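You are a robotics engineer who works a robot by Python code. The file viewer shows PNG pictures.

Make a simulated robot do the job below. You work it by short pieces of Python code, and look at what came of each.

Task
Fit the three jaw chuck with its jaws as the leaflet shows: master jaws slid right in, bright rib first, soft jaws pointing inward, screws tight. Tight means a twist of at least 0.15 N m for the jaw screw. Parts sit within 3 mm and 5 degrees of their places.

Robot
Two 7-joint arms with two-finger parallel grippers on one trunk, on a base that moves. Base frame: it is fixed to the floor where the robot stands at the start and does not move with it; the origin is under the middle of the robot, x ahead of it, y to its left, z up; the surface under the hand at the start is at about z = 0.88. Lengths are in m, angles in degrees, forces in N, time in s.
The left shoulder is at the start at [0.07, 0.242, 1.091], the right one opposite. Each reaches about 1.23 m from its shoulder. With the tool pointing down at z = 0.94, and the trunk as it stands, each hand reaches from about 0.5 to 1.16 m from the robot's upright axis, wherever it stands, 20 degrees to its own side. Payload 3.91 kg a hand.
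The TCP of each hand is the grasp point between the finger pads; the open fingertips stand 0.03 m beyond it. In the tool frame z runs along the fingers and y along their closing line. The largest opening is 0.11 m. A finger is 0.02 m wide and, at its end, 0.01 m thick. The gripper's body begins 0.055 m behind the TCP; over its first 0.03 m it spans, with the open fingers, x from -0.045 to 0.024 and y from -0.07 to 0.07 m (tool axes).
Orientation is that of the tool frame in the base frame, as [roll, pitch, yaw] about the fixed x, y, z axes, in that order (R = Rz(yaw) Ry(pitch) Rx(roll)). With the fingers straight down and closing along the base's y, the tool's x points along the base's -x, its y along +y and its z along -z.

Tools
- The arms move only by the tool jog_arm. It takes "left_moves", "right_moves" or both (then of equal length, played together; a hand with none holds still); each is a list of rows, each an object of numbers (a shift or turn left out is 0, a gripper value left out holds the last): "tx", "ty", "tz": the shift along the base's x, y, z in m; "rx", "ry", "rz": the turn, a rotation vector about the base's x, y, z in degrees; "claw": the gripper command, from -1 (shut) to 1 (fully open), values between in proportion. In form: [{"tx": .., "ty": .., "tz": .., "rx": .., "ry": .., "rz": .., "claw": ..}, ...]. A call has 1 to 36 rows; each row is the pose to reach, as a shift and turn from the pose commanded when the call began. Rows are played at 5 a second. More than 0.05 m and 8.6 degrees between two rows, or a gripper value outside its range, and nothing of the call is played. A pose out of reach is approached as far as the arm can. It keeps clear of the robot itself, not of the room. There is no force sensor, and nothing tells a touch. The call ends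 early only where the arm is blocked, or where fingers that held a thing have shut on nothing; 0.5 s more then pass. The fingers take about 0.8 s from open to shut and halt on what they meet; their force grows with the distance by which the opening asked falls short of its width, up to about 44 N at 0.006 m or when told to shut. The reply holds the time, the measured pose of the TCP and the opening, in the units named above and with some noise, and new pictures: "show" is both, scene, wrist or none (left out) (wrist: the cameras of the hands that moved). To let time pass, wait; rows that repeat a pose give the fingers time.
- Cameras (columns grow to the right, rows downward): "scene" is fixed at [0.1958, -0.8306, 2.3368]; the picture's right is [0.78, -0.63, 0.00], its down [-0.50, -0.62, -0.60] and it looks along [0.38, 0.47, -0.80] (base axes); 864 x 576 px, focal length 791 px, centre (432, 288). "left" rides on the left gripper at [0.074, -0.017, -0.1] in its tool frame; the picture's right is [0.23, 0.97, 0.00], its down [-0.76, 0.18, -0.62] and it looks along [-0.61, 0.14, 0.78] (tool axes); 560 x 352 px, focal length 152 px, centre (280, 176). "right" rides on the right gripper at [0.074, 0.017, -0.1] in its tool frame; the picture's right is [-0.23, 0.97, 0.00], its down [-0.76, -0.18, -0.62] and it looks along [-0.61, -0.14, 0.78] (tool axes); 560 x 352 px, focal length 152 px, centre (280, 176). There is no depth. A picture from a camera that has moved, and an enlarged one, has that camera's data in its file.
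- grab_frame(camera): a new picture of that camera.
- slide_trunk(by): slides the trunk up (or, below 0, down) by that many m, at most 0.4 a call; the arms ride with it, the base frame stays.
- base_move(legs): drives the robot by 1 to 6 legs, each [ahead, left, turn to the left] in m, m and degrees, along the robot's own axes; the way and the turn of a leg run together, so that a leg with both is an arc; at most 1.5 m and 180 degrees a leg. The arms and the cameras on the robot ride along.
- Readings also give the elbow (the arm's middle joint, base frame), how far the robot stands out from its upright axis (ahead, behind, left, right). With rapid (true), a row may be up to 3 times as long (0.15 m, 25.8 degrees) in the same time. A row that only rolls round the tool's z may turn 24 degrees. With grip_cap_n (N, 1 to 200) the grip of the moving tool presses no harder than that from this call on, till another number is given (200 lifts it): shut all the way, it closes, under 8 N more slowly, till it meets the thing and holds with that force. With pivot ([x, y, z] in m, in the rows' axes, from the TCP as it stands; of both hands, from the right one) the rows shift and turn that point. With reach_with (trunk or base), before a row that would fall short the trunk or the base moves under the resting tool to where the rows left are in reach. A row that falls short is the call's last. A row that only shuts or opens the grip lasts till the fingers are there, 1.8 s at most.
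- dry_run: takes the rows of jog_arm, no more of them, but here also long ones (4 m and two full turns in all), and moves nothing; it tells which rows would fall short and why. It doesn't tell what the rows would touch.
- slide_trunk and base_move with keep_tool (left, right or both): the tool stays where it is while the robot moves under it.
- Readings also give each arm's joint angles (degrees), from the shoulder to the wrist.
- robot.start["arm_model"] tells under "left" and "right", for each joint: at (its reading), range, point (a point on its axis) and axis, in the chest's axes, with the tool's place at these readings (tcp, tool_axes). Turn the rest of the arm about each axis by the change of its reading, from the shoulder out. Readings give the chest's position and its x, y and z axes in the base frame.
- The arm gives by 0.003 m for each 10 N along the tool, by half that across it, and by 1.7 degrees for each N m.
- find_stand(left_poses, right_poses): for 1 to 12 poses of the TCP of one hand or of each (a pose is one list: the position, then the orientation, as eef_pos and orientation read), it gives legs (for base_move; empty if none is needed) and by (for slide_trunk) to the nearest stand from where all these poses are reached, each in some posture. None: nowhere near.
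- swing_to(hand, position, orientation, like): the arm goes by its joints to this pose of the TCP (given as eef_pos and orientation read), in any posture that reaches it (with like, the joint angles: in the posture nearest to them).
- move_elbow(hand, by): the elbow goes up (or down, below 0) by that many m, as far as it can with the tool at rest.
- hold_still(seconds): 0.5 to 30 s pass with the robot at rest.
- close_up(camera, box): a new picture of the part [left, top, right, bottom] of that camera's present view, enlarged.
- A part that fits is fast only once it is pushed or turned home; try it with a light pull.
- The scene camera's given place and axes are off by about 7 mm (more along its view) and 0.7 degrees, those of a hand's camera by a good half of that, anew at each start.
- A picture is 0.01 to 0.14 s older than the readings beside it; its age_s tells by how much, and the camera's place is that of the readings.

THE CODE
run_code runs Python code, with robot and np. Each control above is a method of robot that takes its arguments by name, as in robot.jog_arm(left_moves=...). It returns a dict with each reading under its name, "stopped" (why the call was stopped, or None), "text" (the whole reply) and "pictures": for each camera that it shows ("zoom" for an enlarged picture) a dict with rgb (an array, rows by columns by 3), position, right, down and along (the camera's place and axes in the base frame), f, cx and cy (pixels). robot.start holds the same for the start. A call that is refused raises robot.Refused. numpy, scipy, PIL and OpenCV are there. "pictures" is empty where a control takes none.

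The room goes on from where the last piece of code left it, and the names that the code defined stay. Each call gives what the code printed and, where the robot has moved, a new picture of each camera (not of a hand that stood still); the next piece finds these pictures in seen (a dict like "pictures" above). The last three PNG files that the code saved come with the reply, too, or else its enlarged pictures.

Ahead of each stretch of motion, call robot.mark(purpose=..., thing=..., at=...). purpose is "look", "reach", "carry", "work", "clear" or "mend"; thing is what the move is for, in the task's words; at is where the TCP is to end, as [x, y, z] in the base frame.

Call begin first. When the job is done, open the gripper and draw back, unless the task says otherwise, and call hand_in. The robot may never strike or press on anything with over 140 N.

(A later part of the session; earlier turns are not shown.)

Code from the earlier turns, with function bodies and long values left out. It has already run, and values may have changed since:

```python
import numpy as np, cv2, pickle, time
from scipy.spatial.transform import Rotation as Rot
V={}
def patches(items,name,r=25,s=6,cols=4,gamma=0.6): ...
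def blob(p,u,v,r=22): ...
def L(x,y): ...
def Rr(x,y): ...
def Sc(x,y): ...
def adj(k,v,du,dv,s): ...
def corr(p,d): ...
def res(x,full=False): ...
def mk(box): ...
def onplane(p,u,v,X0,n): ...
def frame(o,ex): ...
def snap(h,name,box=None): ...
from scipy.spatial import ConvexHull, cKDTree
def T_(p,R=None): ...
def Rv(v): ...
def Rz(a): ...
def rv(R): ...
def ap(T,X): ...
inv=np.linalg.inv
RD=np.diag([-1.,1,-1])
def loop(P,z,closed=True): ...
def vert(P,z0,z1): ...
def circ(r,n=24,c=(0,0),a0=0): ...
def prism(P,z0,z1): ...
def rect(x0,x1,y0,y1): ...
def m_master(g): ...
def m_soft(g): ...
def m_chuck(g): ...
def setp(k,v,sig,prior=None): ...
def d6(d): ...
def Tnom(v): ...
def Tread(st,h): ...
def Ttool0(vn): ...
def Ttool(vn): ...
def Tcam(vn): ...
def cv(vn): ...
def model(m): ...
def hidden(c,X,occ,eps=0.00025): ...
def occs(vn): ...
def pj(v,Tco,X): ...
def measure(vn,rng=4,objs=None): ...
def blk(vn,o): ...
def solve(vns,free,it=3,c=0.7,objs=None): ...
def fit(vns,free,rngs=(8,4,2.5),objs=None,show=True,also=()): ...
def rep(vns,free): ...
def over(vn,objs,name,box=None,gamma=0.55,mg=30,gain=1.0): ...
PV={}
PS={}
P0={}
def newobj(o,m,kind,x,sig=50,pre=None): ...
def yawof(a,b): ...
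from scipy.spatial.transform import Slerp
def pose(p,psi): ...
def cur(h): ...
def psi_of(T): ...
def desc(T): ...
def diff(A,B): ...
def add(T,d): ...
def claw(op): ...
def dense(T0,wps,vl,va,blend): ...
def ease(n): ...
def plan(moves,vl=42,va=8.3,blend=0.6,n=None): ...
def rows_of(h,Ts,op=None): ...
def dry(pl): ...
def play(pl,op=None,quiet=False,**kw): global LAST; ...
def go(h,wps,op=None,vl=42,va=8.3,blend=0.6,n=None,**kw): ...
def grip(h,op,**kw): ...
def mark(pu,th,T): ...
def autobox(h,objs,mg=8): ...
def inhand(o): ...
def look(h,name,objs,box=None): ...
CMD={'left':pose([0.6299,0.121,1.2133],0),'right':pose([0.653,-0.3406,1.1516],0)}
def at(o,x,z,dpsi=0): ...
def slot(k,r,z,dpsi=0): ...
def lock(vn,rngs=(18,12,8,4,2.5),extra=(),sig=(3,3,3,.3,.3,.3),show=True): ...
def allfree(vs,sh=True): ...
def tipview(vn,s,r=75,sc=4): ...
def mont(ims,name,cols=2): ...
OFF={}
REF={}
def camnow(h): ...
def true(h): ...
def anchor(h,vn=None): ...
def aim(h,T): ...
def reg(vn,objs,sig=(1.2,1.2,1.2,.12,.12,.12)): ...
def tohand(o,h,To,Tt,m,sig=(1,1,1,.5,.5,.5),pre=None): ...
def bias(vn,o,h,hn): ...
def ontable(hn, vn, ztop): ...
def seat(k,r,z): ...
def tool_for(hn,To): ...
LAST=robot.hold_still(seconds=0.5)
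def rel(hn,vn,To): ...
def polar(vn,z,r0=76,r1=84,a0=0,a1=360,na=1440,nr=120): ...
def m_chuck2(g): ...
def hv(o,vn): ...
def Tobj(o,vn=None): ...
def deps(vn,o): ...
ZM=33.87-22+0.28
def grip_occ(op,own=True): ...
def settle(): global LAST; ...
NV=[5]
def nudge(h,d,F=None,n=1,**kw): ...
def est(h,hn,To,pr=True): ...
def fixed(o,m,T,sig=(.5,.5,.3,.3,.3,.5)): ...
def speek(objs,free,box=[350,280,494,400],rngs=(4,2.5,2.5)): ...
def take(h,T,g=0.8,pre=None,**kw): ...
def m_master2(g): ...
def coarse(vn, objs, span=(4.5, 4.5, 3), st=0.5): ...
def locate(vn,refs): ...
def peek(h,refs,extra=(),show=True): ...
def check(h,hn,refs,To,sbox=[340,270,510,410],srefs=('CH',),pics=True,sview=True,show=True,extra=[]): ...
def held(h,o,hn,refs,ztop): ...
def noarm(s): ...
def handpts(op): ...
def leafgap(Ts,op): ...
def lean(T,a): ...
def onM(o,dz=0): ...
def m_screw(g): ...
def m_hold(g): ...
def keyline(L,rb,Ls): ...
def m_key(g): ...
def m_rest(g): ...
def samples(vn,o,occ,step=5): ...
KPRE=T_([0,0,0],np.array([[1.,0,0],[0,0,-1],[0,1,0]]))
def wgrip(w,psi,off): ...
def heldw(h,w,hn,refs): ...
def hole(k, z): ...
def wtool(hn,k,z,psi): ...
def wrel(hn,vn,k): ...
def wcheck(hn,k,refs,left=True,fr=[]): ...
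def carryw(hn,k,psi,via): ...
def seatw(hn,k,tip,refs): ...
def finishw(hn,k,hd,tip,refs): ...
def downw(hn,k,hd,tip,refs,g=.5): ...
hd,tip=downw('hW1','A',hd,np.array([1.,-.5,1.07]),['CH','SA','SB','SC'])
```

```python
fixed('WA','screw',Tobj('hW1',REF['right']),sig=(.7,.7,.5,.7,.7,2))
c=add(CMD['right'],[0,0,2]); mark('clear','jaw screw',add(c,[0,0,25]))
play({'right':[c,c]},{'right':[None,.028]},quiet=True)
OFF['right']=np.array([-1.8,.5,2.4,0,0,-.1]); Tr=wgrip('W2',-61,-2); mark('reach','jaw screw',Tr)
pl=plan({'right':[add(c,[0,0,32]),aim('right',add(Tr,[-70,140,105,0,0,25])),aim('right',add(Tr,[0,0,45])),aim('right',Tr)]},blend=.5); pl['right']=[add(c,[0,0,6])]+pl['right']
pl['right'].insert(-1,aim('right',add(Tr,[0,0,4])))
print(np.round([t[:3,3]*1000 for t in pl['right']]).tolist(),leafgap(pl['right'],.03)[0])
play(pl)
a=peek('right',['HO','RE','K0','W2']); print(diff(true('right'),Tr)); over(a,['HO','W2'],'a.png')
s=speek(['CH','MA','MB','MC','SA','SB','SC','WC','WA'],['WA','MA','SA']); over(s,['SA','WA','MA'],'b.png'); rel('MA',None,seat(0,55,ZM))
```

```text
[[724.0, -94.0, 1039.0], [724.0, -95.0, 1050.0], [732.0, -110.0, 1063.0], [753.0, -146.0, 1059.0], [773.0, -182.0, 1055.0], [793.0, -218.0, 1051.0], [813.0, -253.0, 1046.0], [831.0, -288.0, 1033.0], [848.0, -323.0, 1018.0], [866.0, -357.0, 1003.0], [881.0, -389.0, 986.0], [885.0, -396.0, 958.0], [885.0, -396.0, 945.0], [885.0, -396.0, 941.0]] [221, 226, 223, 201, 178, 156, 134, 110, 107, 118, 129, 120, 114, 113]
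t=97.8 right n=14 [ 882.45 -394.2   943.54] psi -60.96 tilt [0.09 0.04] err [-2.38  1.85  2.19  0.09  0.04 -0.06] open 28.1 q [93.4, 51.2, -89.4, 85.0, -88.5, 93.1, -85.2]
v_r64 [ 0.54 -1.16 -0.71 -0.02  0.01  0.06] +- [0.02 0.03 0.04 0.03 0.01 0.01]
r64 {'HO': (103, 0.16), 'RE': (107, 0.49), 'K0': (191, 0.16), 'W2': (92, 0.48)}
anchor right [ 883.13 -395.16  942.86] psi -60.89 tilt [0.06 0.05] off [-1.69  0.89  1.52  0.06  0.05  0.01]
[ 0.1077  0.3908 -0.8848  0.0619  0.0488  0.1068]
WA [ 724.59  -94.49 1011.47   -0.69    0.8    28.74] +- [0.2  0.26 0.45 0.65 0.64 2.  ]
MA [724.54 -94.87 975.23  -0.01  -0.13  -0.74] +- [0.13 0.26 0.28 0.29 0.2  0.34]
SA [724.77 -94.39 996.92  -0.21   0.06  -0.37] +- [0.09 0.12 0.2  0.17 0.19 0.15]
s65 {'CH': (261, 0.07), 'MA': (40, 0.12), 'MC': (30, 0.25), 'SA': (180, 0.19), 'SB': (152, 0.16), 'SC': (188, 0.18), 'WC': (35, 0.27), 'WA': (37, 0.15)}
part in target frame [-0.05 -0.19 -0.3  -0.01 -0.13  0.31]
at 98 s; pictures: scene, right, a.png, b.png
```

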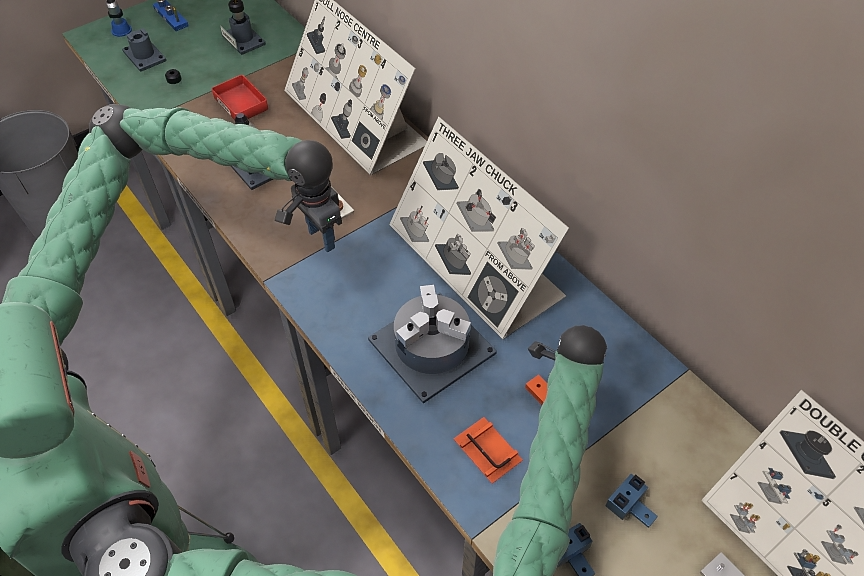

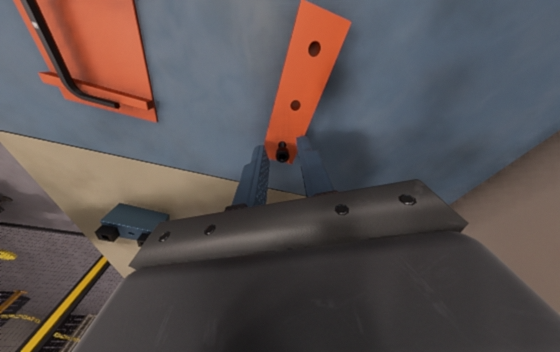

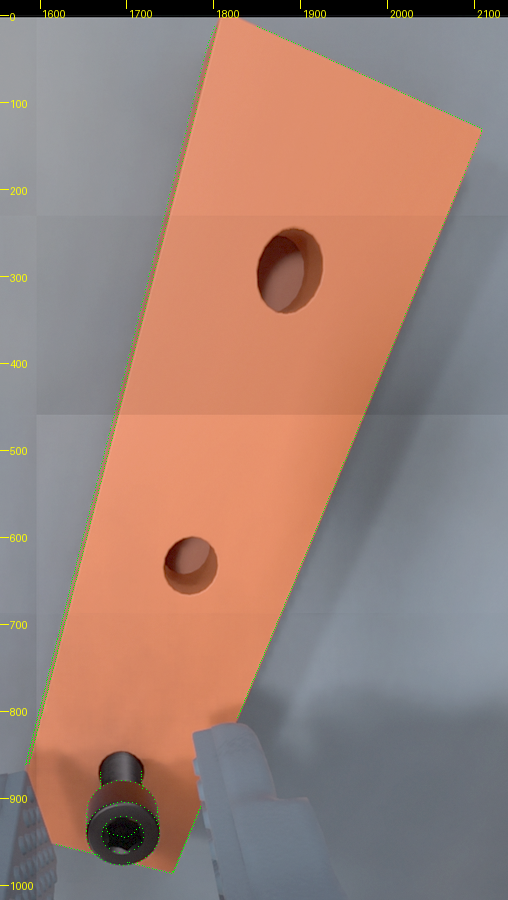

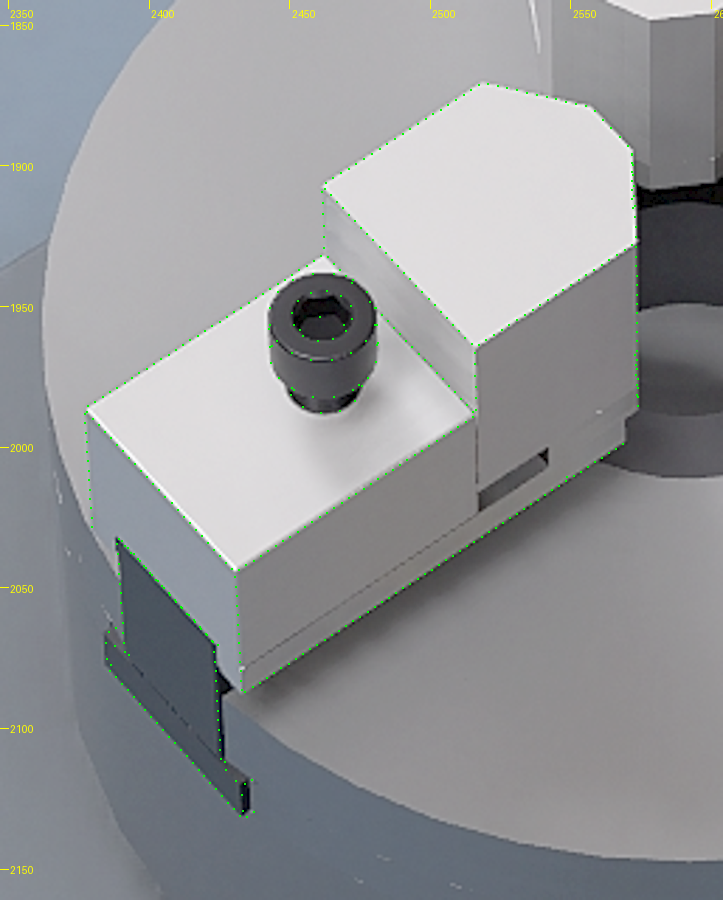

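```python
grip('right',0)
a=heldw('right','W2','hW2',['HO','RE','K0'])
assert .009<LAST['right_opening']<.0135
OFF['right']=np.array([-1.2,0,1.3,0,0,-.1]); hn='hW2'
c=CMD['right']; T=wtool(hn,'B',38+7,-121); mark('carry','jaw screw',T)
pl=plan({'right':[add(c,[0,0,60]),aim('right',add(T,[45,-160,28,0,0,25])),aim('right',add(T,[2,-6,26])),aim('right',T)]},blend=.5); pl['right']=[add(c,[0,0,5])]+pl['right']; pl['right'].insert(-1,aim('right',add(T,[0,0,4])))
print(np.round([t[:3,3]*1000 for t in pl['right']]).tolist(),leafgap(pl['right'],.012)[0])
play(pl); P0[hn]=PV[hn].copy(); PS[hn]=np.array([.3,.2,.15,1,1,2])
hd,tip=wcheck('hW2','B',['CH','SA','SB','SC'])
```

```text
t=98.3 right n=1 [ 882.85 -394.55  943.65] psi -60.96 tilt [0.14 0.09] err [-1.98  1.5   2.3   0.14  0.09 -0.06] open 11.4 q [93.4, 51.1, -89.4, 84.9, -88.4, 93.1, -85.3]
expected [  1.81  -0.38 -21.79  -0.14  -0.06  59.85]
v_r66 [ 0.47 -1.27 -0.65  0.   -0.03  0.06] +- [0.04 0.04 0.07 0.03 0.03 0.01]
hW2 [  2.     0.09 -21.77  -0.08   1.1   59.69] +- [0.09 0.07 0.14 0.27 0.35 1.78]
r66 {'hW2': (66, 0.34), 'HO': (77, 0.12), 'RE': (106, 0.47), 'K0': (186, 0.17)}
anchor right [ 883.47 -395.58  943.04] psi -60.90 tilt [0.14 0.06] off [-1.35  0.47  1.69  0.14  0.06 -0.  ]
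[[885.0, -396.0, 946.0], [885.0, -396.0, 957.0], [885.0, -395.0, 989.0], [881.0, -371.0, 1013.0], [875.0, -335.0, 1030.0], [870.0, -299.0, 1047.0], [864.0, -263.0, 1064.0], [858.0, -227.0, 1081.0], [850.0, -190.0, 1090.0], [840.0, -151.0, 1090.0], [829.0, -113.0, 1089.0], [818.0, -74.0, 1089.0], [812.0, -52.0, 1077.0], [810.0, -47.0, 1067.0], [810.0, -47.0, 1063.0]] [114, 120, 132, 130, 110, 93, 101, 114, 123, 132, 141, 150, 151, 147, 145]
t=102.4 right n=15 [ 805.96  -48.33 1064.39] psi -120.94 tilt [0.21 0.09] err [-4.34 -0.88  1.89  0.21  0.09 -0.04] open 11.4 q [102.1, 29.9, -88.1, 93.2, -79.3, 96.8, 5.1]
v_r67 [ 1.64 -1.66 -1.13 -0.07 -0.06  0.  ] +- [0.05 0.05 0.05 0.03 0.03 0.02]
hW2 [  1.86   0.13 -21.66  -0.61   0.78  59.66] +- [0.08 0.06 0.11 0.18 0.15 1.78]
v_l67 [ 0.04 -0.44 -1.   -0.05 -0.06 -0.28] +- [0.1  0.05 0.09 0.01 0.02 0.02]
r67 {'hW2': (88, 0.31), 'CH': (248, 0.14), 'SA': (48, 0.2), 'SB': (98, 0.27), 'SC': (108, 1.0)}
l67 {'CH': (417, 0.19), 'SA': (313, 0.28), 'SB': (235, 0.23), 'SC': (189, 0.6), 'hW2': (15, 0.26)}
anchor right [ 806.86  -49.83 1064.06] psi -120.93 tilt [0.14 0.03] off [-3.44 -2.37  1.55  0.14  0.03 -0.03]
head [ 3.01 -0.7  45.36] tip [ 3.02 -1.41  7.46]
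at 102 s; pictures: scene, right, a.png
```

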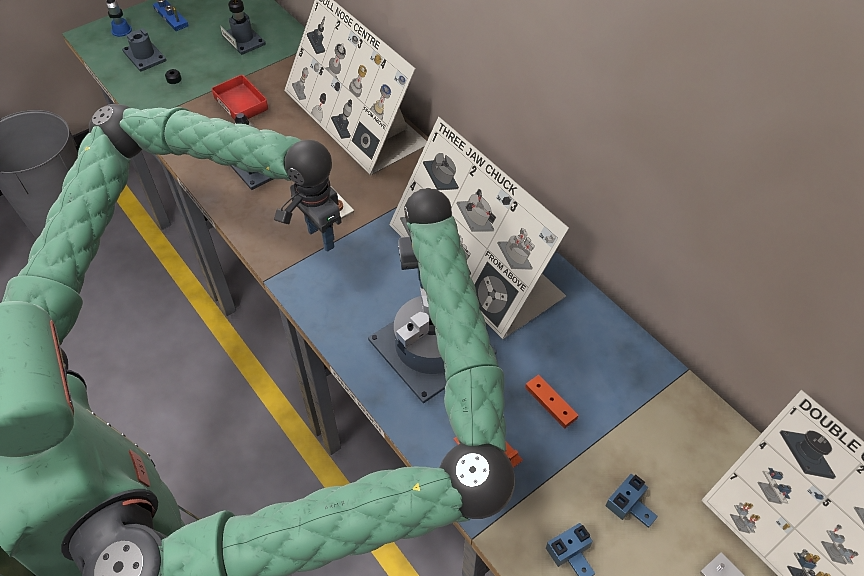

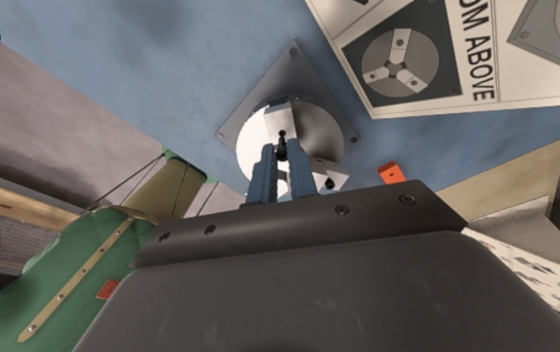

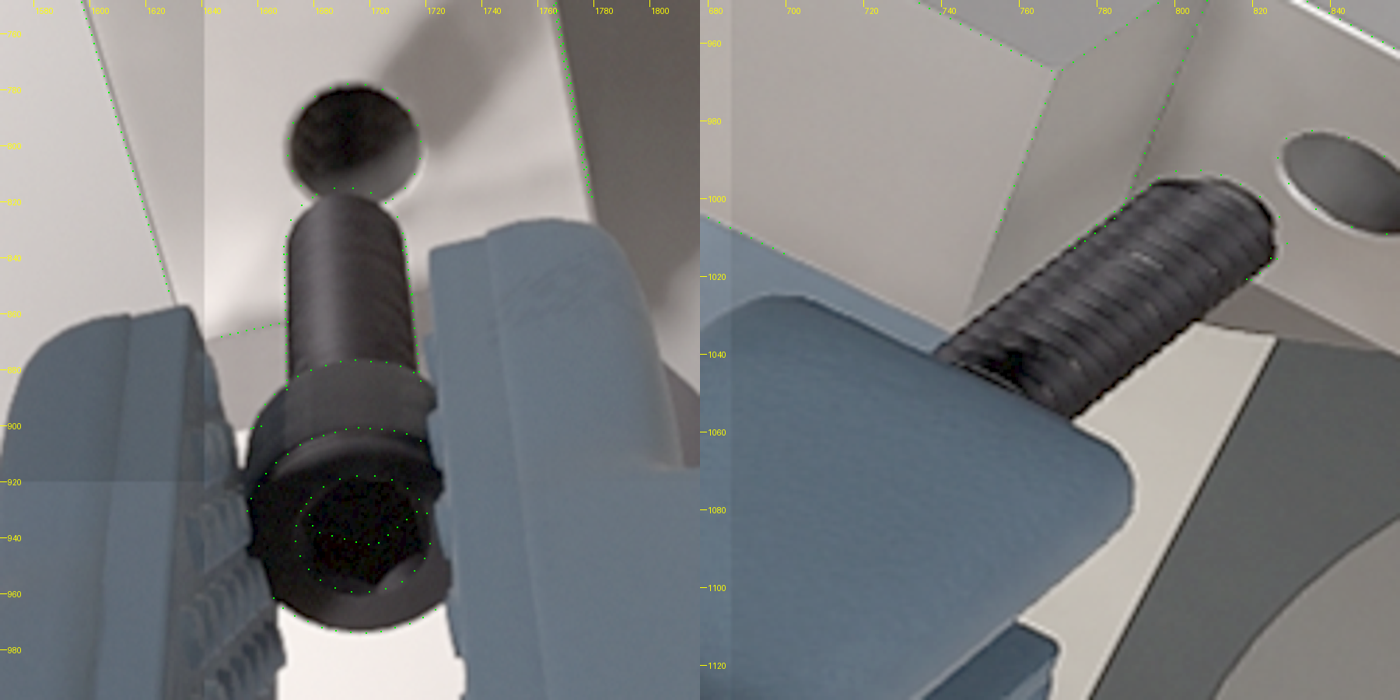

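```python
k='B'; refs=['CH','SB','SA']; F=hole(k,0)[:3,:3]; c=CMD['right']; P0[hn]=PV[hn].copy(); PS[hn]=np.array([.2,.15,.08,.5,.5,2])
play({'right':[add(c,F@[-.5*tip[0],-.5*tip[1],-2.5]),add(c,F@[-.62*tip[0],-.6*tip[1],-(tip[2]-1.6)])]})
hd,tip=wcheck(hn,k,refs,left=False)
if np.hypot(*tip[:2])<1.4:
    hd,tip=downw(hn,k,hd,tip,refs); rel('SB',None,seat(2,55,33.6))
```

```text
t=103.1 right n=2 [ 808.52  -47.92 1057.99] psi -120.95 tilt [0.16 0.24] err [-3.46 -1.64  1.35  0.16  0.24 -0.05] open 11.4 q [101.8, 29.7, -88.3, 92.9, -79.6, 96.6, 4.9]
v_r68 [ 1.41 -0.7  -0.14 -0.06 -0.13  0.05] +- [0.05 0.05 0.06 0.03 0.03 0.02]
hW2 [  1.83   0.12 -21.67  -1.1    0.59  59.65] +- [0.06 0.06 0.08 0.17 0.15 1.79]
r68 {'hW2': (85, 0.38), 'CH': (266, 0.15), 'SB': (94, 0.25), 'SA': (47, 0.17)}
anchor right [ 809.74  -48.74 1058.03] psi -120.90 tilt [0.1  0.11] off [-2.24 -2.46  1.4   0.1   0.11 -0.  ]
head [ 0.59  1.19 39.33] tip [1.   0.39 1.44]
t=104.0 right n=3 [ 810.15  -45.44 1054.25] psi -120.93 tilt [0.1  0.11] err [-1.93  0.31  2.06  0.1   0.11 -0.03] open 11.4 q [101.5, 29.4, -88.5, 92.8, -79.8, 96.3, 4.9]
v_r69 [ 0.74 -1.05 -0.51  0.05 -0.06  0.  ] +- [0.05 0.06 0.07 0.04 0.03 0.03]
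hW2 [  1.86   0.14 -21.66  -0.5    0.83  59.66] +- [0.06 0.06 0.08 0.39 0.2  1.8 ]
r69 {'hW2': (84, 0.4), 'CH': (270, 0.19), 'SB': (83, 2.97), 'SA': (44, 0.21)}
anchor right [ 810.63  -46.52 1053.59] psi -120.93 tilt [0.14 0.05] off [-1.44 -0.77  1.4   0.14  0.05 -0.03]
head [-1.77  0.85 34.9 ] tip [-1.82  0.14 -2.99]
t=105.2 right n=4 [ 808.06  -46.56 1033.28] psi -120.93 tilt [ 0.13 -0.03] err [-3.52 -0.48  3.58  0.13 -0.03 -0.03] open 11.4 q [100.6, 29.9, -89.5, 93.8, -80.9, 94.7, 5.3]
v_r70 [ 0.84 -0.29 -0.92 -0.06 -0.08 -0.02] +- [0.06 0.05 0.07 0.04 0.04 0.03]
hW2 [  1.93   0.12 -21.64  -0.57   0.83  59.68] +- [0.06 0.06 0.08 0.45 0.46 1.83]
SB [ 808.34  -48.35  997.11   -0.04   -0.02 -120.94] +- [0.09 0.05 0.13 0.31 0.1  0.16]
r70 {'hW2': (49, 0.41), 'CH': (277, 0.11), 'SB': (92, 0.14), 'SA': (11, 0.23)}
anchor right [ 808.97  -46.9  1032.94] psi -120.95 tilt [ 0.07 -0.11] off [-2.61 -0.83  3.24  0.07 -0.11 -0.05]
head [ 0.09 -0.15 14.18] tip [  0.06  -0.78 -23.72]
part in target frame [-0.39  0.22  0.13 -0.04 -0.02  0.11]
at 105 s; pictures: scene, right, a.png
```

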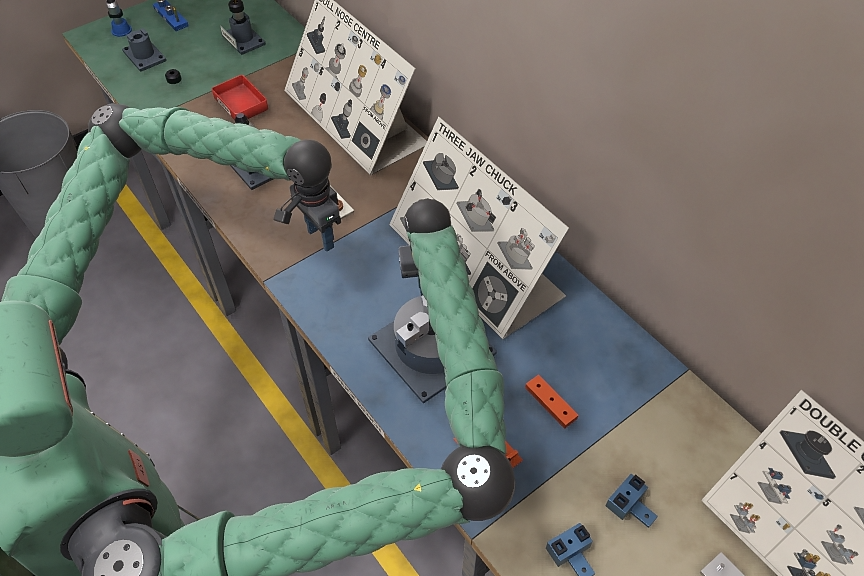

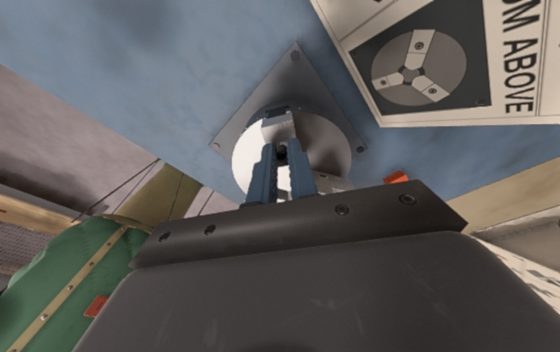

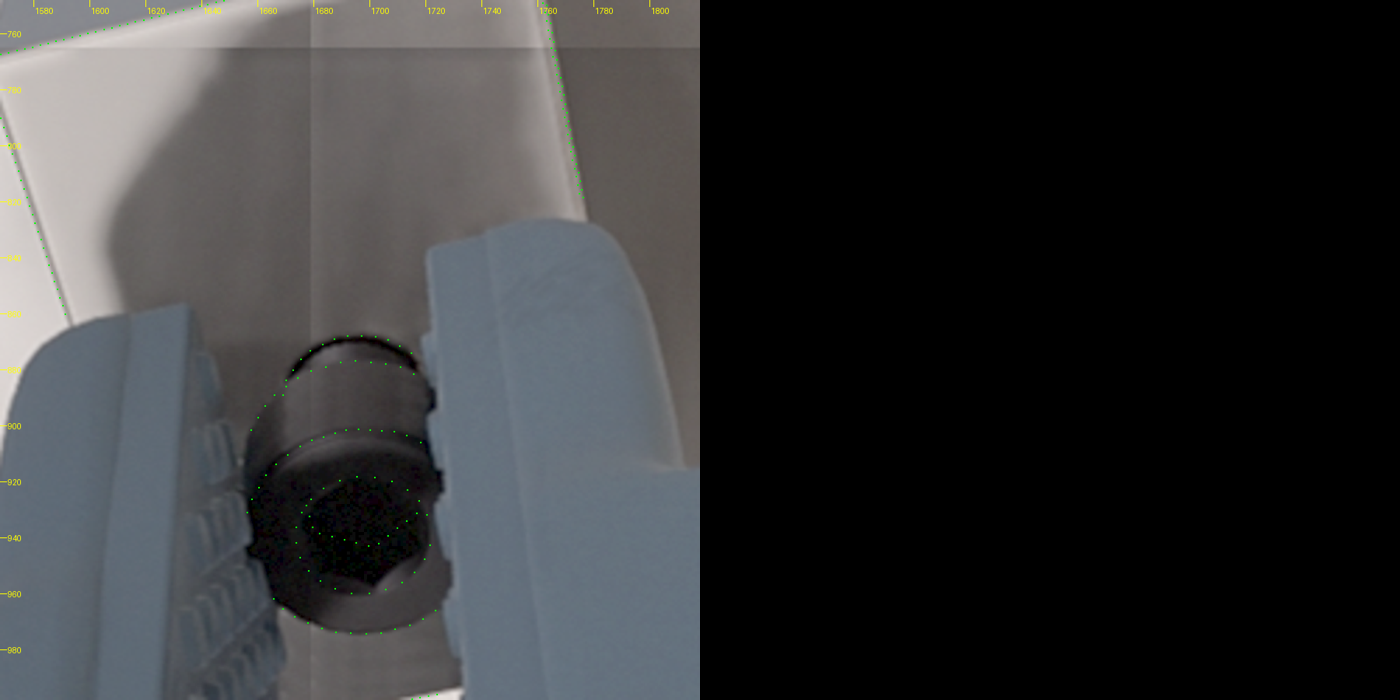

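```python
fixed('WB','screw',Tobj('hW2',REF['right']),sig=(.7,.7,.5,.7,.7,2))
TK=Tobj('K0'); Tg=pose(ap(TK,[0,0,.035])+[0,0,.022],PV['K0'][5]-90); print(desc(Tg))
KinR=inv(Tg)@TK; print(KinR)
TKH=T_([.72,-.27,1.03],Rz(90)); TrH=TKH@inv(KinR); print(TrH)
TlH=pose(TKH[:3,3]+[0,0,.0854],90)
c=add(CMD['right'],[0,0,2]); OFF['right']=np.array([-1.5,.5,1.5,0,0,-.05])
w1=[add(c,[0,0,32]),aim('right',add(Tg,[50,140,145,0,0,-14])),aim('right',add(Tg,[0,0,50])),aim('right',Tg)]
w2=[add(Tg,[0,0,50]),add(Tg,[5,20,110,-20,-20,20]),TrH]
dry({'right':w1+w2}); dry({'left':[add(TlH,[0,100,60]),add(TlH,[0,0,50]),TlH]})
sv=CMD['right']; CMD['right']=Tg; pl=plan({'right':w2}); CMD['right']=sv
Ph=handpts(.007); print([round(ap(T,Ph)[:,2].min()*1000) for T in pl['right']])
def chuckgap(Ts,op):
    Ph=handpts(op); o=[]
    for T in Ts:
        X=ap(T,Ph)*1000; o.append(round(np.maximum(np.hypot(X[:,0]-PV['CH'][0],X[:,1]-PV['CH'][1])-82,X[:,2]-1012).min()))
    return o
print(chuckgap(pl['right'],.007))
for k in 'ABC':
    p=hole(k,14+85.4)[:3,3]; dry({'left':[pose(p,90),pose(p,180),pose(p,262),pose(p,180),pose(p,90),pose(p,0),pose(p,-62)]})
```

```text
[ 699.06 -343.83  916.48] psi -91.05 tilt [0. 0.]
[[ 0.     -0.0002 -1.      0.035 ]
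 [ 1.      0.0005 -0.      0.    ]
 [ 0.0005 -1.      0.0002  0.022 ]
 [ 0.      0.      0.      1.    ]]
[[ 0.0002 -0.0005  1.      0.698 ]
 [ 0.      1.      0.0005 -0.27  ]
 [-1.     -0.      0.0002  1.065 ]
 [ 0.      0.      0.      1.    ]]
right hand would fall short: row 7 (row 7: joint 5 at its end (1 is at the shoulder); short by 0.016 m and 22.0 degrees; another posture of the arm reaches the last pose; with reach_with the robot looks for a place from which the rows are in reach)
left hand would fall short: row 1, 2, 3 (row 1: the arm would meet the other arm; short by 0.163 m and 43.0 degrees; the last pose is in reach with the trunk moved by -0.2 m; with reach_with the robot looks for a place from which the rows are in reach)
[902, 930, 947, 960, 972, 986, 994, 998, 1002, 1007, 1000, 990, 981, 974, 968, 965, 963, 963]
[70, 68, 61, 56, 61, 63, 62, 70, 70, 68, 67, 69, 71, 75, 79, 84, 87, 85]
left hand would fall short: row 1, 2, 3, 4, 5, 6, 7 (row 1: the arm would meet the other arm; short by 0.078 m and 28.0 degrees; the last pose is in reach with the trunk moved by 0.15 m; with reach_with the robot looks for a place from which the rows are in reach)
left hand would fall short: row 1, 2, 3, 4, 5, 6, 7 (row 1: the arm would meet the other arm; short by 0.103 m and 39.0 degrees; the last pose is in reach with the trunk moved by -0.2 m; with reach_with the robot looks for a place from which the rows are in reach)
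left hand would fall short: row 1, 2, 3, 4, 5, 6, 7 (row 1: the arm would meet the other arm; short by 0.181 m and 50.0 degrees; the last pose is in reach with the trunk moved by -0.2 m; with reach_with the robot looks for a place from which the rows are in reach)
at 105 s; pictures: scene
```

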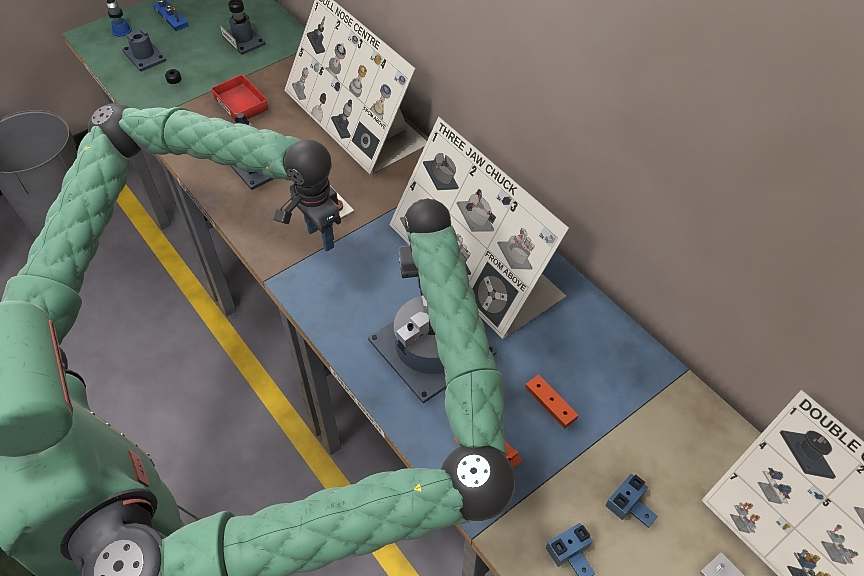

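```python
PHI=55;PIT=30
TKH=T_([.70,-.285,1.005],Rz(PHI)@Rv([0,PIT,0])@Rz(90)); TrH=TKH@inv(KinR); print(TrH)
TlH=TKH@T_([0,0,.0854],RD); print(TlH)
def slerpT(A,B,u,dp=(0,0,0)):
    return T_(A[:3,3]*(1-u)+B[:3,3]*u+np.array(dp)/1000,Slerp([0,1],Rot.from_matrix([A[:3,:3],B[:3,:3]]))(u).as_matrix())
w2=[add(Tg,[0,0,40]),slerpT(Tg,TrH,.4,[0,-15,45]),TrH]
r=dry({'right':w1+w2})
sv=CMD['right']; CMD['right']=Tg; pl=plan({'right':w2}); CMD['right']=sv
print([round(ap(T,Ph)[:,2].min()*1000) for T in pl['right']],chuckgap(pl['right'],.007))
assert 'every row' in r['text']
mark('clear','jaw screw',add(c,[0,0,25]))
play({'right':[c,c]},{'right':[None,.028]},quiet=True)
mark('reach','hex key',Tg); w1[-1]=aim('right',add(Tg,[0,0,1]))
pl=plan({'right':w1},blend=.5); pl['right']=[add(c,[0,0,6])]+pl['right']; pl['right'].insert(-1,aim('right',add(Tg,[0,0,5]))); print(chuckgap(pl['right'],.028))
play(pl)
a=peek('right',['RE','K0']); print(diff(true('right'),Tg)); over(a,['RE','K0'],'a.png')
ALL=['CH','MA','MB','MC','SA','SB','SC','WA','WB','WC']
l=peek('left',ALL,extra=['WB','SB','MB'],show=False); s=speek(ALL,None); 
for o in ALL[1:]: P0[o]=PV[o].copy()
fit([l,s],ALL[1:]+['v_'+l],(4,2.5,2.5)); over(s,ALL[1:],'b.png'); over(l,ALL[1:],'c.png')
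def state():
    for k,i in zip('ACB',range(3)):
        o=[]
        for n,z in(('M',12),('S',33.6),('W',33.6)):
            T=inv(seat(i,55,z))@Tobj(n+k); o.append(f"{n}{k} {np.round(T[:3,3]*1000,2)} {np.round(rv(T[:3,:3])[2] if n!='W' else PV[n+k][5],1)}")
        print(' | '.join(o))
state()
```

```text
[[-0.2867 -0.8194  0.4963  0.6991]
 [-0.4095  0.5732  0.7098 -0.2863]
 [-0.8661  0.0003 -0.4999  1.0463]
 [ 0.      0.      0.      1.    ]]
[[ 0.8192 -0.4967 -0.2868  0.7245]
 [-0.5736 -0.7094 -0.4096 -0.25  ]
 [ 0.      0.5    -0.866   1.079 ]
 [ 0.      0.      0.      1.    ]]
right hand would fall short: row 7 (row 7: joint 7 at its end (1 is at the shoulder); short by 0.006 m and 11.0 degrees; another posture of the arm reaches the last pose; with reach_with the robot looks for a place from which the rows are in reach)
[902, 925, 934, 941, 947, 954, 962, 969, 976, 980, 984, 987, 991, 995, 999, 1001, 999, 999, 999, 1001, 1002] [70, 69, 70, 75, 85, 98, 109, 109, 112, 115, 119, 120, 120, 121, 115, 109, 104, 99, 95, 92, 91]
Traceback (most recent call last):
  File "code76", line 11, in <module>
    assert 'every row' in r['text']
           ^^^^^^^^^^^^^^^^^^^^^^^^
AssertionError
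at 105 s; pictures: scene
```

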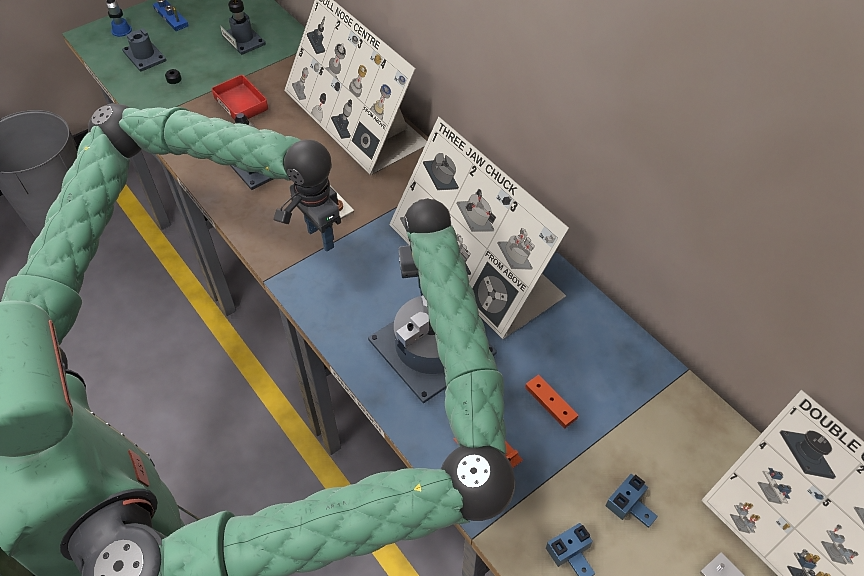

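```python
for PHI in(40,15,28):
    TKH=T_([.71,-.275,1.005],Rz(PHI)@Rv([0,PIT,0])@Rz(90)); TrH=TKH@inv(KinR); TlH=TKH@T_([0,0,.0854],RD)
    w2=[add(Tg,[0,0,40]),slerpT(Tg,TrH,.4,[0,-15,45]),TrH]; print(PHI); r=dry({'right':w1+w2})
assert 'every row' in r['text']
mark('clear','jaw screw',add(c,[0,0,25]))
play({'right':[c,c]},{'right':[None,.028]},quiet=True)
mark('reach','hex key',Tg); w1[-1]=aim('right',add(Tg,[0,0,1]))
pl=plan({'right':w1},blend=.5); pl['right']=[add(c,[0,0,6])]+pl['right']; pl['right'].insert(-1,aim('right',add(Tg,[0,0,5]))); print(chuckgap(pl['right'],.028))
play(pl)
a=peek('right',['RE','K0']); print(diff(true('right'),Tg)); over(a,['RE','K0'],'a.png')
ALL=['CH','MA','MB','MC','SA','SB','SC','WA','WB','WC']
l=peek('left',ALL,extra=['WB','SB','MB'],show=False); s=speek(ALL,None); 
for o in ALL[1:]: P0[o]=PV[o].copy()
fit([l,s],ALL[1:]+['v_'+l],(4,2.5,2.5)); over(s,ALL[1:],'b.png'); over(l,ALL[1:],'c.png')
def state():
    for k,i in zip('ACB',range(3)):
        o=[]
        for n,z in(('M',12),('S',33.6),('W',33.6)):
            T=inv(seat(i,55,z))@Tobj(n+k); o.append(f"{n}{k} {np.round(T[:3,3]*1000,2)} {np.round(rv(T[:3,:3])[2] if n!='W' else PV[n+k][5],1)}")
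        print(' | '.join(o))
state()
```

```text
40
every row is in reach
15
every row is in reach
28
every row is in reach
[-5, 5, 20, 20, 19, 18, 30, 63, 80, 63, 65, 70, 70, 70]
t=110.0 right n=14 [ 697.06 -343.8   918.29] psi -91.38 tilt [ 0.15 -0.05] err [-3.5   0.53  2.32  0.15 -0.05 -0.38] open 28.4 q [95.0, 63.2, -92.7, 114.4, -87.5, 90.3, -37.5]
v_r71 [ 2.02 -0.85 -0.74 -0.04  0.03  0.01] +- [0.03 0.03 0.06 0.05 0.05 0.02]
r71 {'RE': (141, 0.53), 'K0': (285, 0.23)}
anchor right [ 698.93 -344.75  917.45] psi -91.36 tilt [ 0.11 -0.02] off [-1.63 -0.43  1.47  0.11 -0.02 -0.36]
[-0.127  -0.9264  0.9744  0.1116 -0.0202 -0.3119]
anchor left [ 690.13  159.92 1098.83] psi -0.49 tilt [-0.01  0.16] off [ 0.13 -0.08 -1.17 -0.01  0.16 -0.49]
MA [724.67 -94.57 974.88   0.    -0.17  -0.4 ] +- [0.06 0.15 0.16 0.26 0.1  0.15]
MB [ 807.82  -48.36  975.12   -0.05    0.01 -121.  ] +- [0.26 0.22 0.27 0.3  0.22 0.28]
MC [ 806.13 -143.98  975.29    0.     -0.26  118.61] +- [0.21 0.18 0.29 0.3  0.22 0.35]
SA [724.73 -94.45 997.    -0.03   0.09  -0.27] +- [0.03 0.03 0.04 0.07 0.06 0.07]
SB [ 807.66  -48.08  997.02    0.01    0.1  -121.32] +- [0.04 0.04 0.05 0.09 0.07 0.08]
SC [ 806.62 -143.4   997.09    0.05    0.17  119.05] +- [0.04 0.04 0.05 0.08 0.06 0.05]
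WA [ 724.66  -94.44 1011.39   -0.34    0.91   28.48] +- [0.06 0.07 0.07 0.35 0.4  1.83]
WB [ 807.76  -48.23 1011.3    -0.65    0.79  -61.21] +- [0.09 0.08 0.1  0.51 0.59 1.99]
WC [ 806.52 -143.65 1011.41   -0.26   -0.04   -1.39] +- [0.08 0.08 0.07 0.48 0.48 1.97]
v_l72 [ 1.02  0.25  0.36  0.03  0.01 -0.21] +- [0.13 0.07 0.13 0.02 0.02 0.02]
l72 {'CH': (393, 0.1), 'MA': (92, 0.23), 'MB': (38, 0.21), 'MC': (5, 1.55), 'SA': (299, 0.15), 'SB': (235, 0.19), 'SC': (185, 0.13), 'WA': (88, 0.32), 'WB': (31, 0.21), 'WC': (55, 0.29)}
s73 {'CH': (261, 0.07), 'MA': (38, 0.16), 'MC': (32, 0.2), 'SA': (180, 0.16), 'SB': (146, 0.18), 'SC': (188, 0.19), 'WA': (36, 0.15), 'WB': (35, 0.21), 'WC': (34, 0.24)}
MA [ 0.07  0.11 -0.5 ] 0.6 | SA [0.14 0.22 0.02] 0.8 | WA [ 0.07  0.23 14.41] 28.5
MC [-0.11  0.15 -0.09] -0.3 | SC [ 0.16 -0.57  0.11] 0.1 | WC [-0.01 -0.35 14.43] -1.4
MB [-0.11 -0.22 -0.26] 0.1 | SB [-0.27 -0.5   0.04] -0.3 | WB [-0.19 -0.34 14.32] -61.2
at 110 s; pictures: scene, right, a.png, b.png, c.png
```

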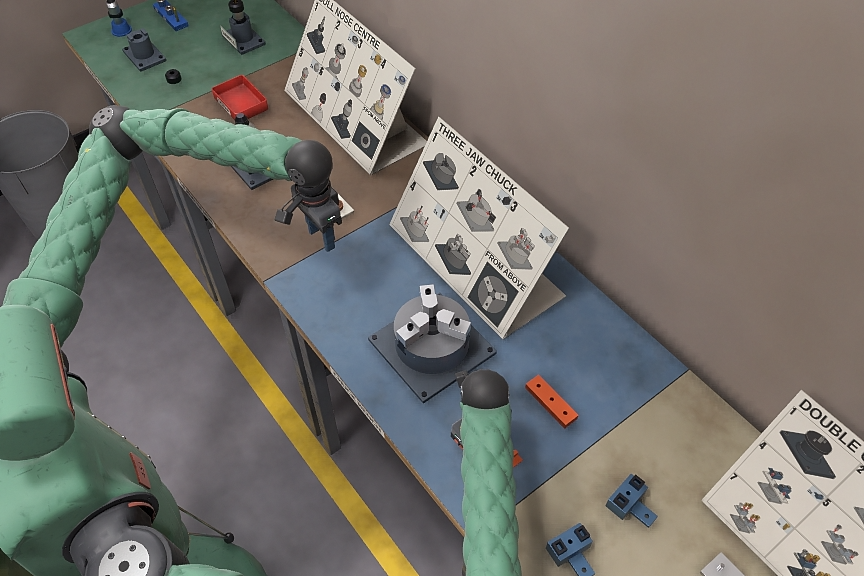

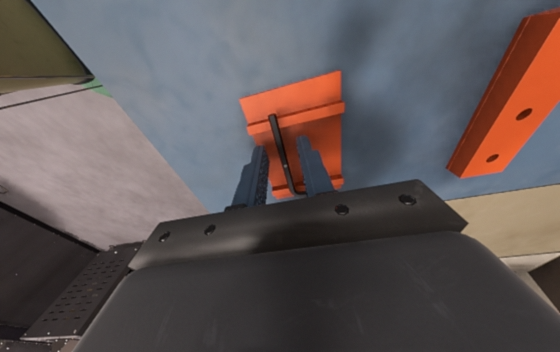

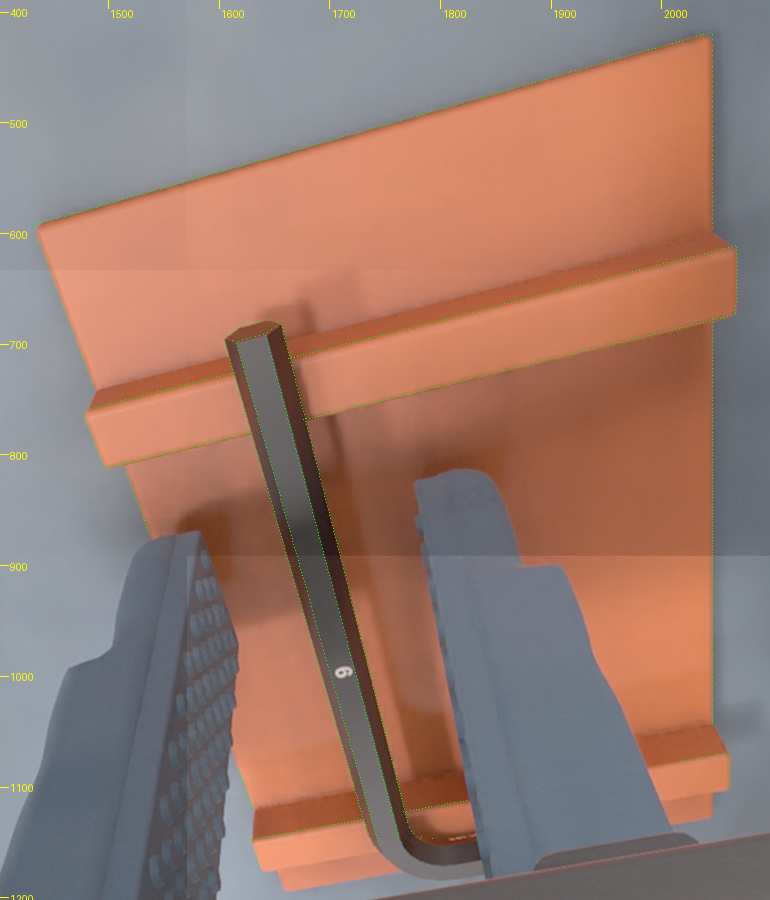

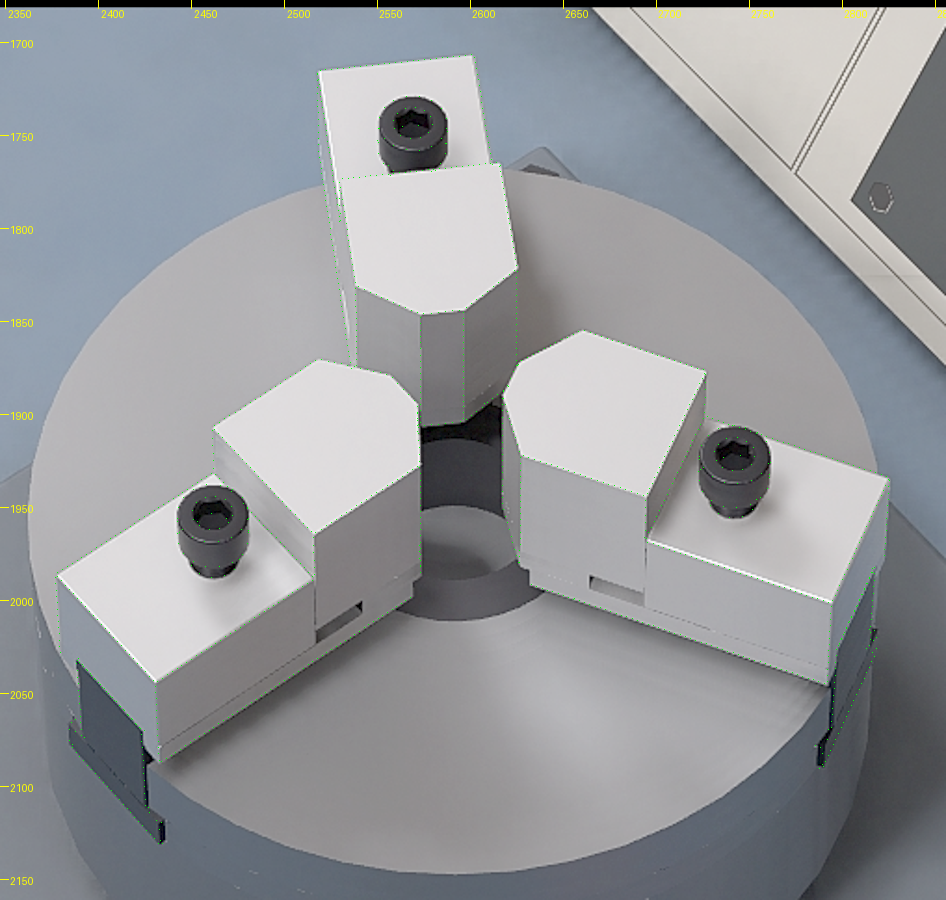

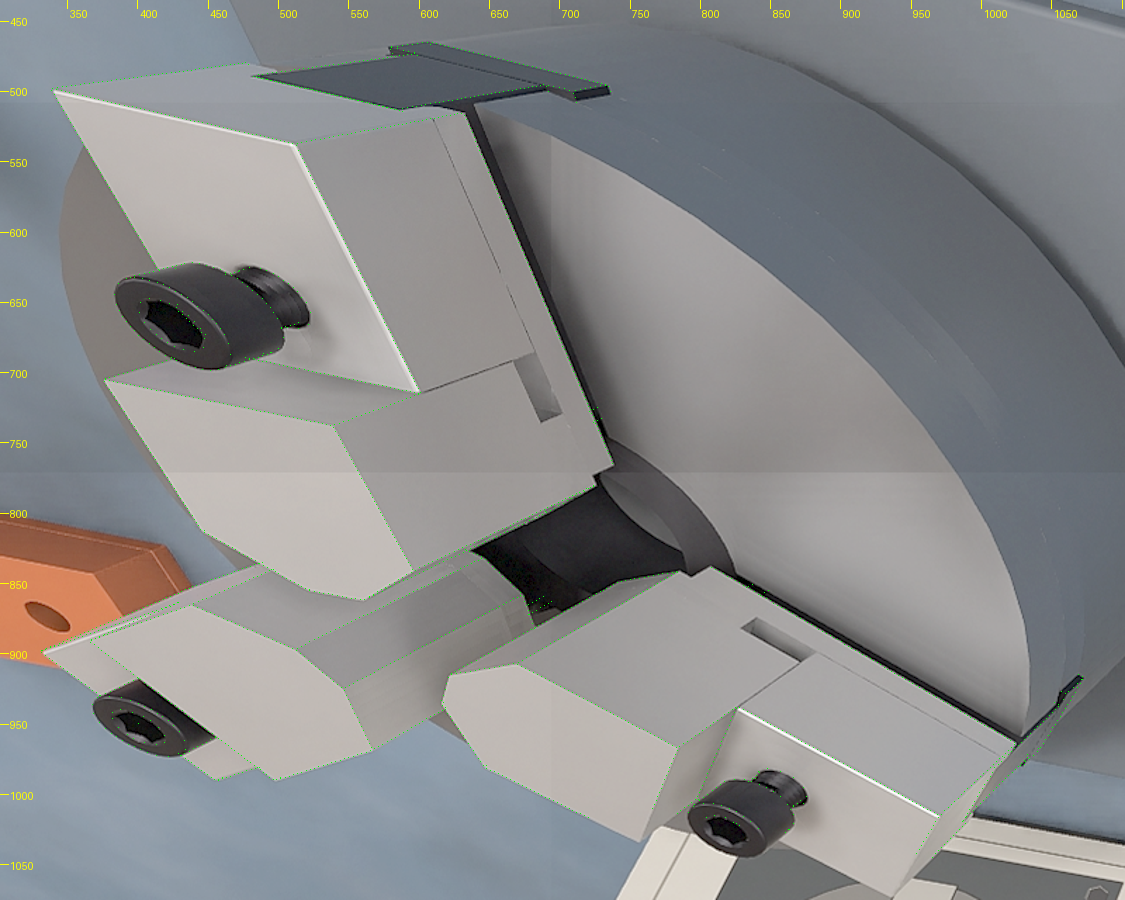

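```python
grip('right',0)
NV[0]+=1; a='r'+str(NV[0]); tohand('hKr','right',Tobj('K0'),true('right'),'key',pre=KPRE)
look('right',a,['hKr','RE']); locate(a,['RE']); tohand('hKr','right',Tobj('K0'),Ttool(a),'key',sig=(1,1,1,2,8,2),pre=KPRE); print(PV['hKr'])
fit([a],['hKr'],(6,4,2.5,2.5)); anchor('right',a); over(a,['hKr','RE'],'a.png')
dry({'left':[slerpT(CMD['left'],TlH,.5,[0,30,80]),add(TlH,[0,110,40])]})
for k in 'ABC':
    p=hole(k,14+85.4)[:3,3]; dry({'left':[pose(p,90),pose(p,180),pose(p,250),pose(p,270),pose(p,180),pose(p,90),pose(p,0),pose(p,-50),pose(p,-65)]})
```

```text
t=110.8 right n=1 [ 697.7  -344.17  918.82] psi -90.90 tilt [0.22 0.08] err [-2.86  0.15  2.85  0.22  0.08  0.11] open 5.7 q [95.0, 63.2, -92.6, 114.3, -87.4, 90.3, -38.1]
[-35.999    0.0146 -23.4684  -0.1897  -0.0333  89.8414]
hKr [-36.18  -0.01 -23.17  -0.61   0.09  89.85] +- [0.13 0.06 0.48 0.68 0.44 0.11]
r74 {'hKr': (169, 0.19), 'RE': (134, 0.18)}
anchor right [ 699.15 -344.91  917.83] psi -90.89 tilt [0.2  0.06] off [-1.41 -0.58  1.85  0.2   0.06  0.11]
every row is in reach
every row is in reach
left hand would fall short: row 9 (row 9: joint 7 at its end (1 is at the shoulder); short by 0.001 m and 5.0 degrees; another posture of the arm reaches the last pose; with reach_with the robot looks for a place from which the rows are in reach)
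every row is in reach
at 111 s; pictures: scene, right, a.png
```

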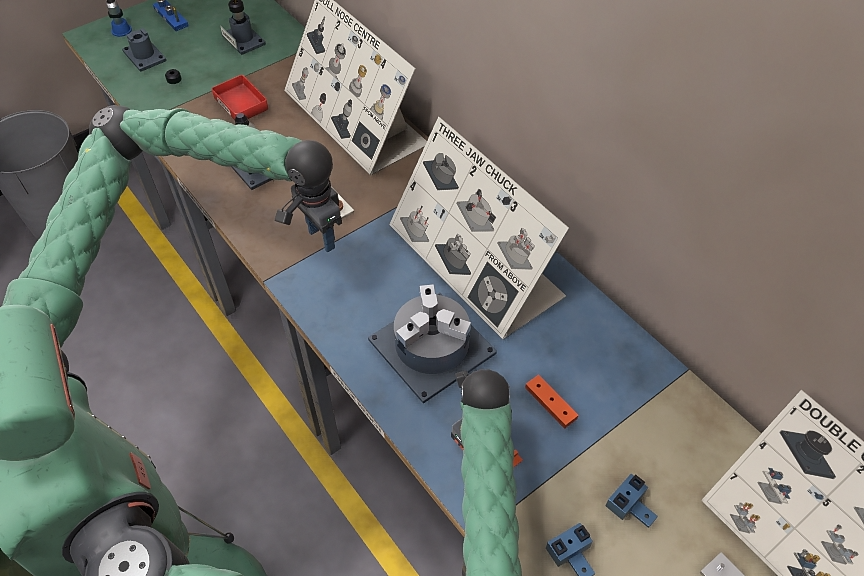

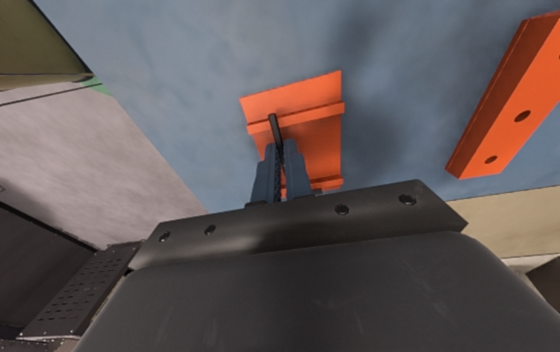

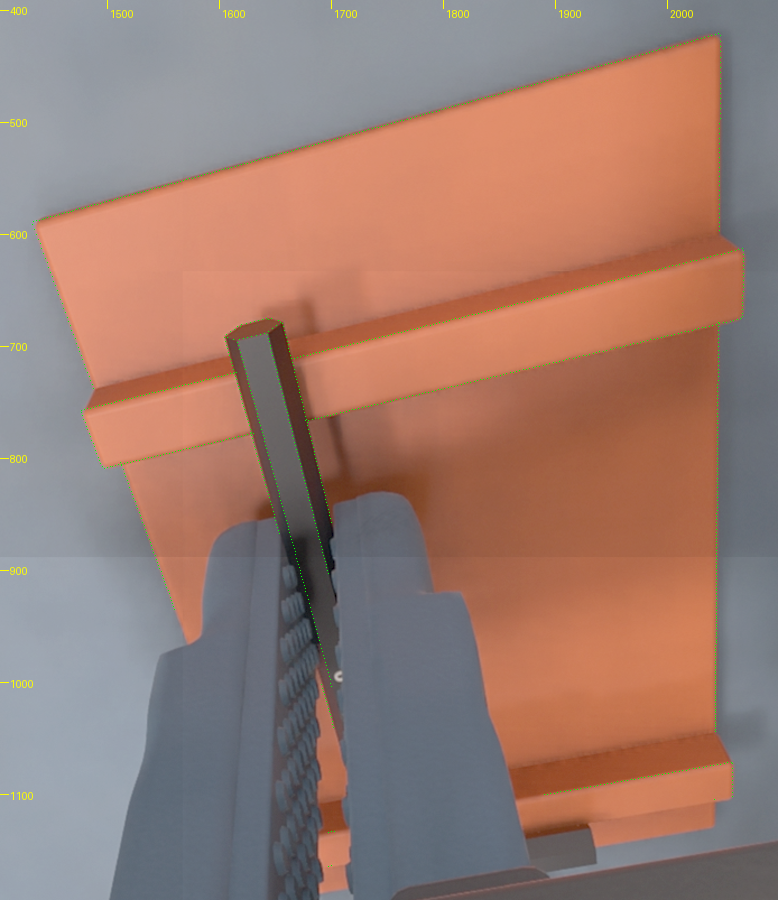

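```python
KEYCMD=CMD['right'].copy(); KEYTRUE=true('right'); P0['hKr']=PV['hKr'].copy()
TrH=TKH@inv(inhand('hKr')); c=CMD['right']; OFF['right']=np.array([-1.2,0,1.2,0,0,0]); OFF['left']=np.array([-1,1,1.,0,0,-.1])
Tpre=TlH@T_([0,0,-.058]); mark('carry','hex key',TrH)
pl=plan({'right':[add(c,[0,0,40]),slerpT(c,TrH,.4,[0,-15,45]),aim('right',TrH)],'left':[slerpT(CMD['left'],Tpre,.75,[0,0,35]),aim('left',Tpre)]})
def handgap(pl,opl,opr):
    A,B=handpts(opl),handpts(opr); return [round(cKDTree(ap(a,A)).query(ap(b,B))[0].min()*1000) for a,b in zip(pl['left'],pl['right'])]
print(handgap(pl,.03,.007),chuckgap(pl['left'],.03),chuckgap(pl['right'],.007),leafgap(pl['left'],.03)[0])
r=dry(pl); assert 'every row' in r['text']
play(pl,{'left':.032})
NV[0]+=1; n=str(NV[0]); snap('left','l'+n,[100,0,560,230]); snap('right','r'+n,[0,0,560,230]); snap('scene','s'+n,[370,290,514,440])
reg('l'+n,['CH','hKr','RE']); reg('r'+n,['CH','hKr','SA','SC']); reg('s'+n,['CH','hKr']); V['l'+n]['link']={'right':'r'+n}; V['s'+n]['link']={'right':'r'+n}
over('l'+n,V['l'+n]['objs'],'a.png'); over('r'+n,V['r'+n]['objs'],'b.png')
```

```text
[333, 307, 272, 241, 219, 194, 180, 178, 164, 152, 147, 144, 124, 98, 78, 72, 66, 65, 62] [143, 126, 105, 91, 72, 76, 79, 83, 86, 90, 94, 98, 102, 103, 97, 91, 84, 79, 76] [70, 68, 66, 68, 74, 84, 96, 97, 95, 94, 95, 96, 93, 93, 94, 94, 86, 80, 78] [279, 276, 272, 268, 263, 254, 246, 238, 231, 225, 220, 216, 214, 211, 202, 192, 182, 176, 170]
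every row is in reach
t=115.0 right n=19 [ 709.3  -272.2  1049.45] psi 27.62 tilt [ 27.81 -52.45] err [-0.52  3.46  2.71  0.22  0.15 -0.22] open 5.7 q [99.1, 73.0, -91.3, 131.2, -121.8, 44.9, -134.3]
t=115.0 left n=19 [ 771.41 -239.54 1129.82] psi 118.32 tilt [-14.09  26.4 ] err [-2.9   2.8   1.63  0.14 -0.01  0.22] open 31.9 q [110.6, 3.0, -98.1, 66.1, -38.8, 91.4, 1.1]
at 115 s; pictures: scene, right, left, a.png, b.png
```

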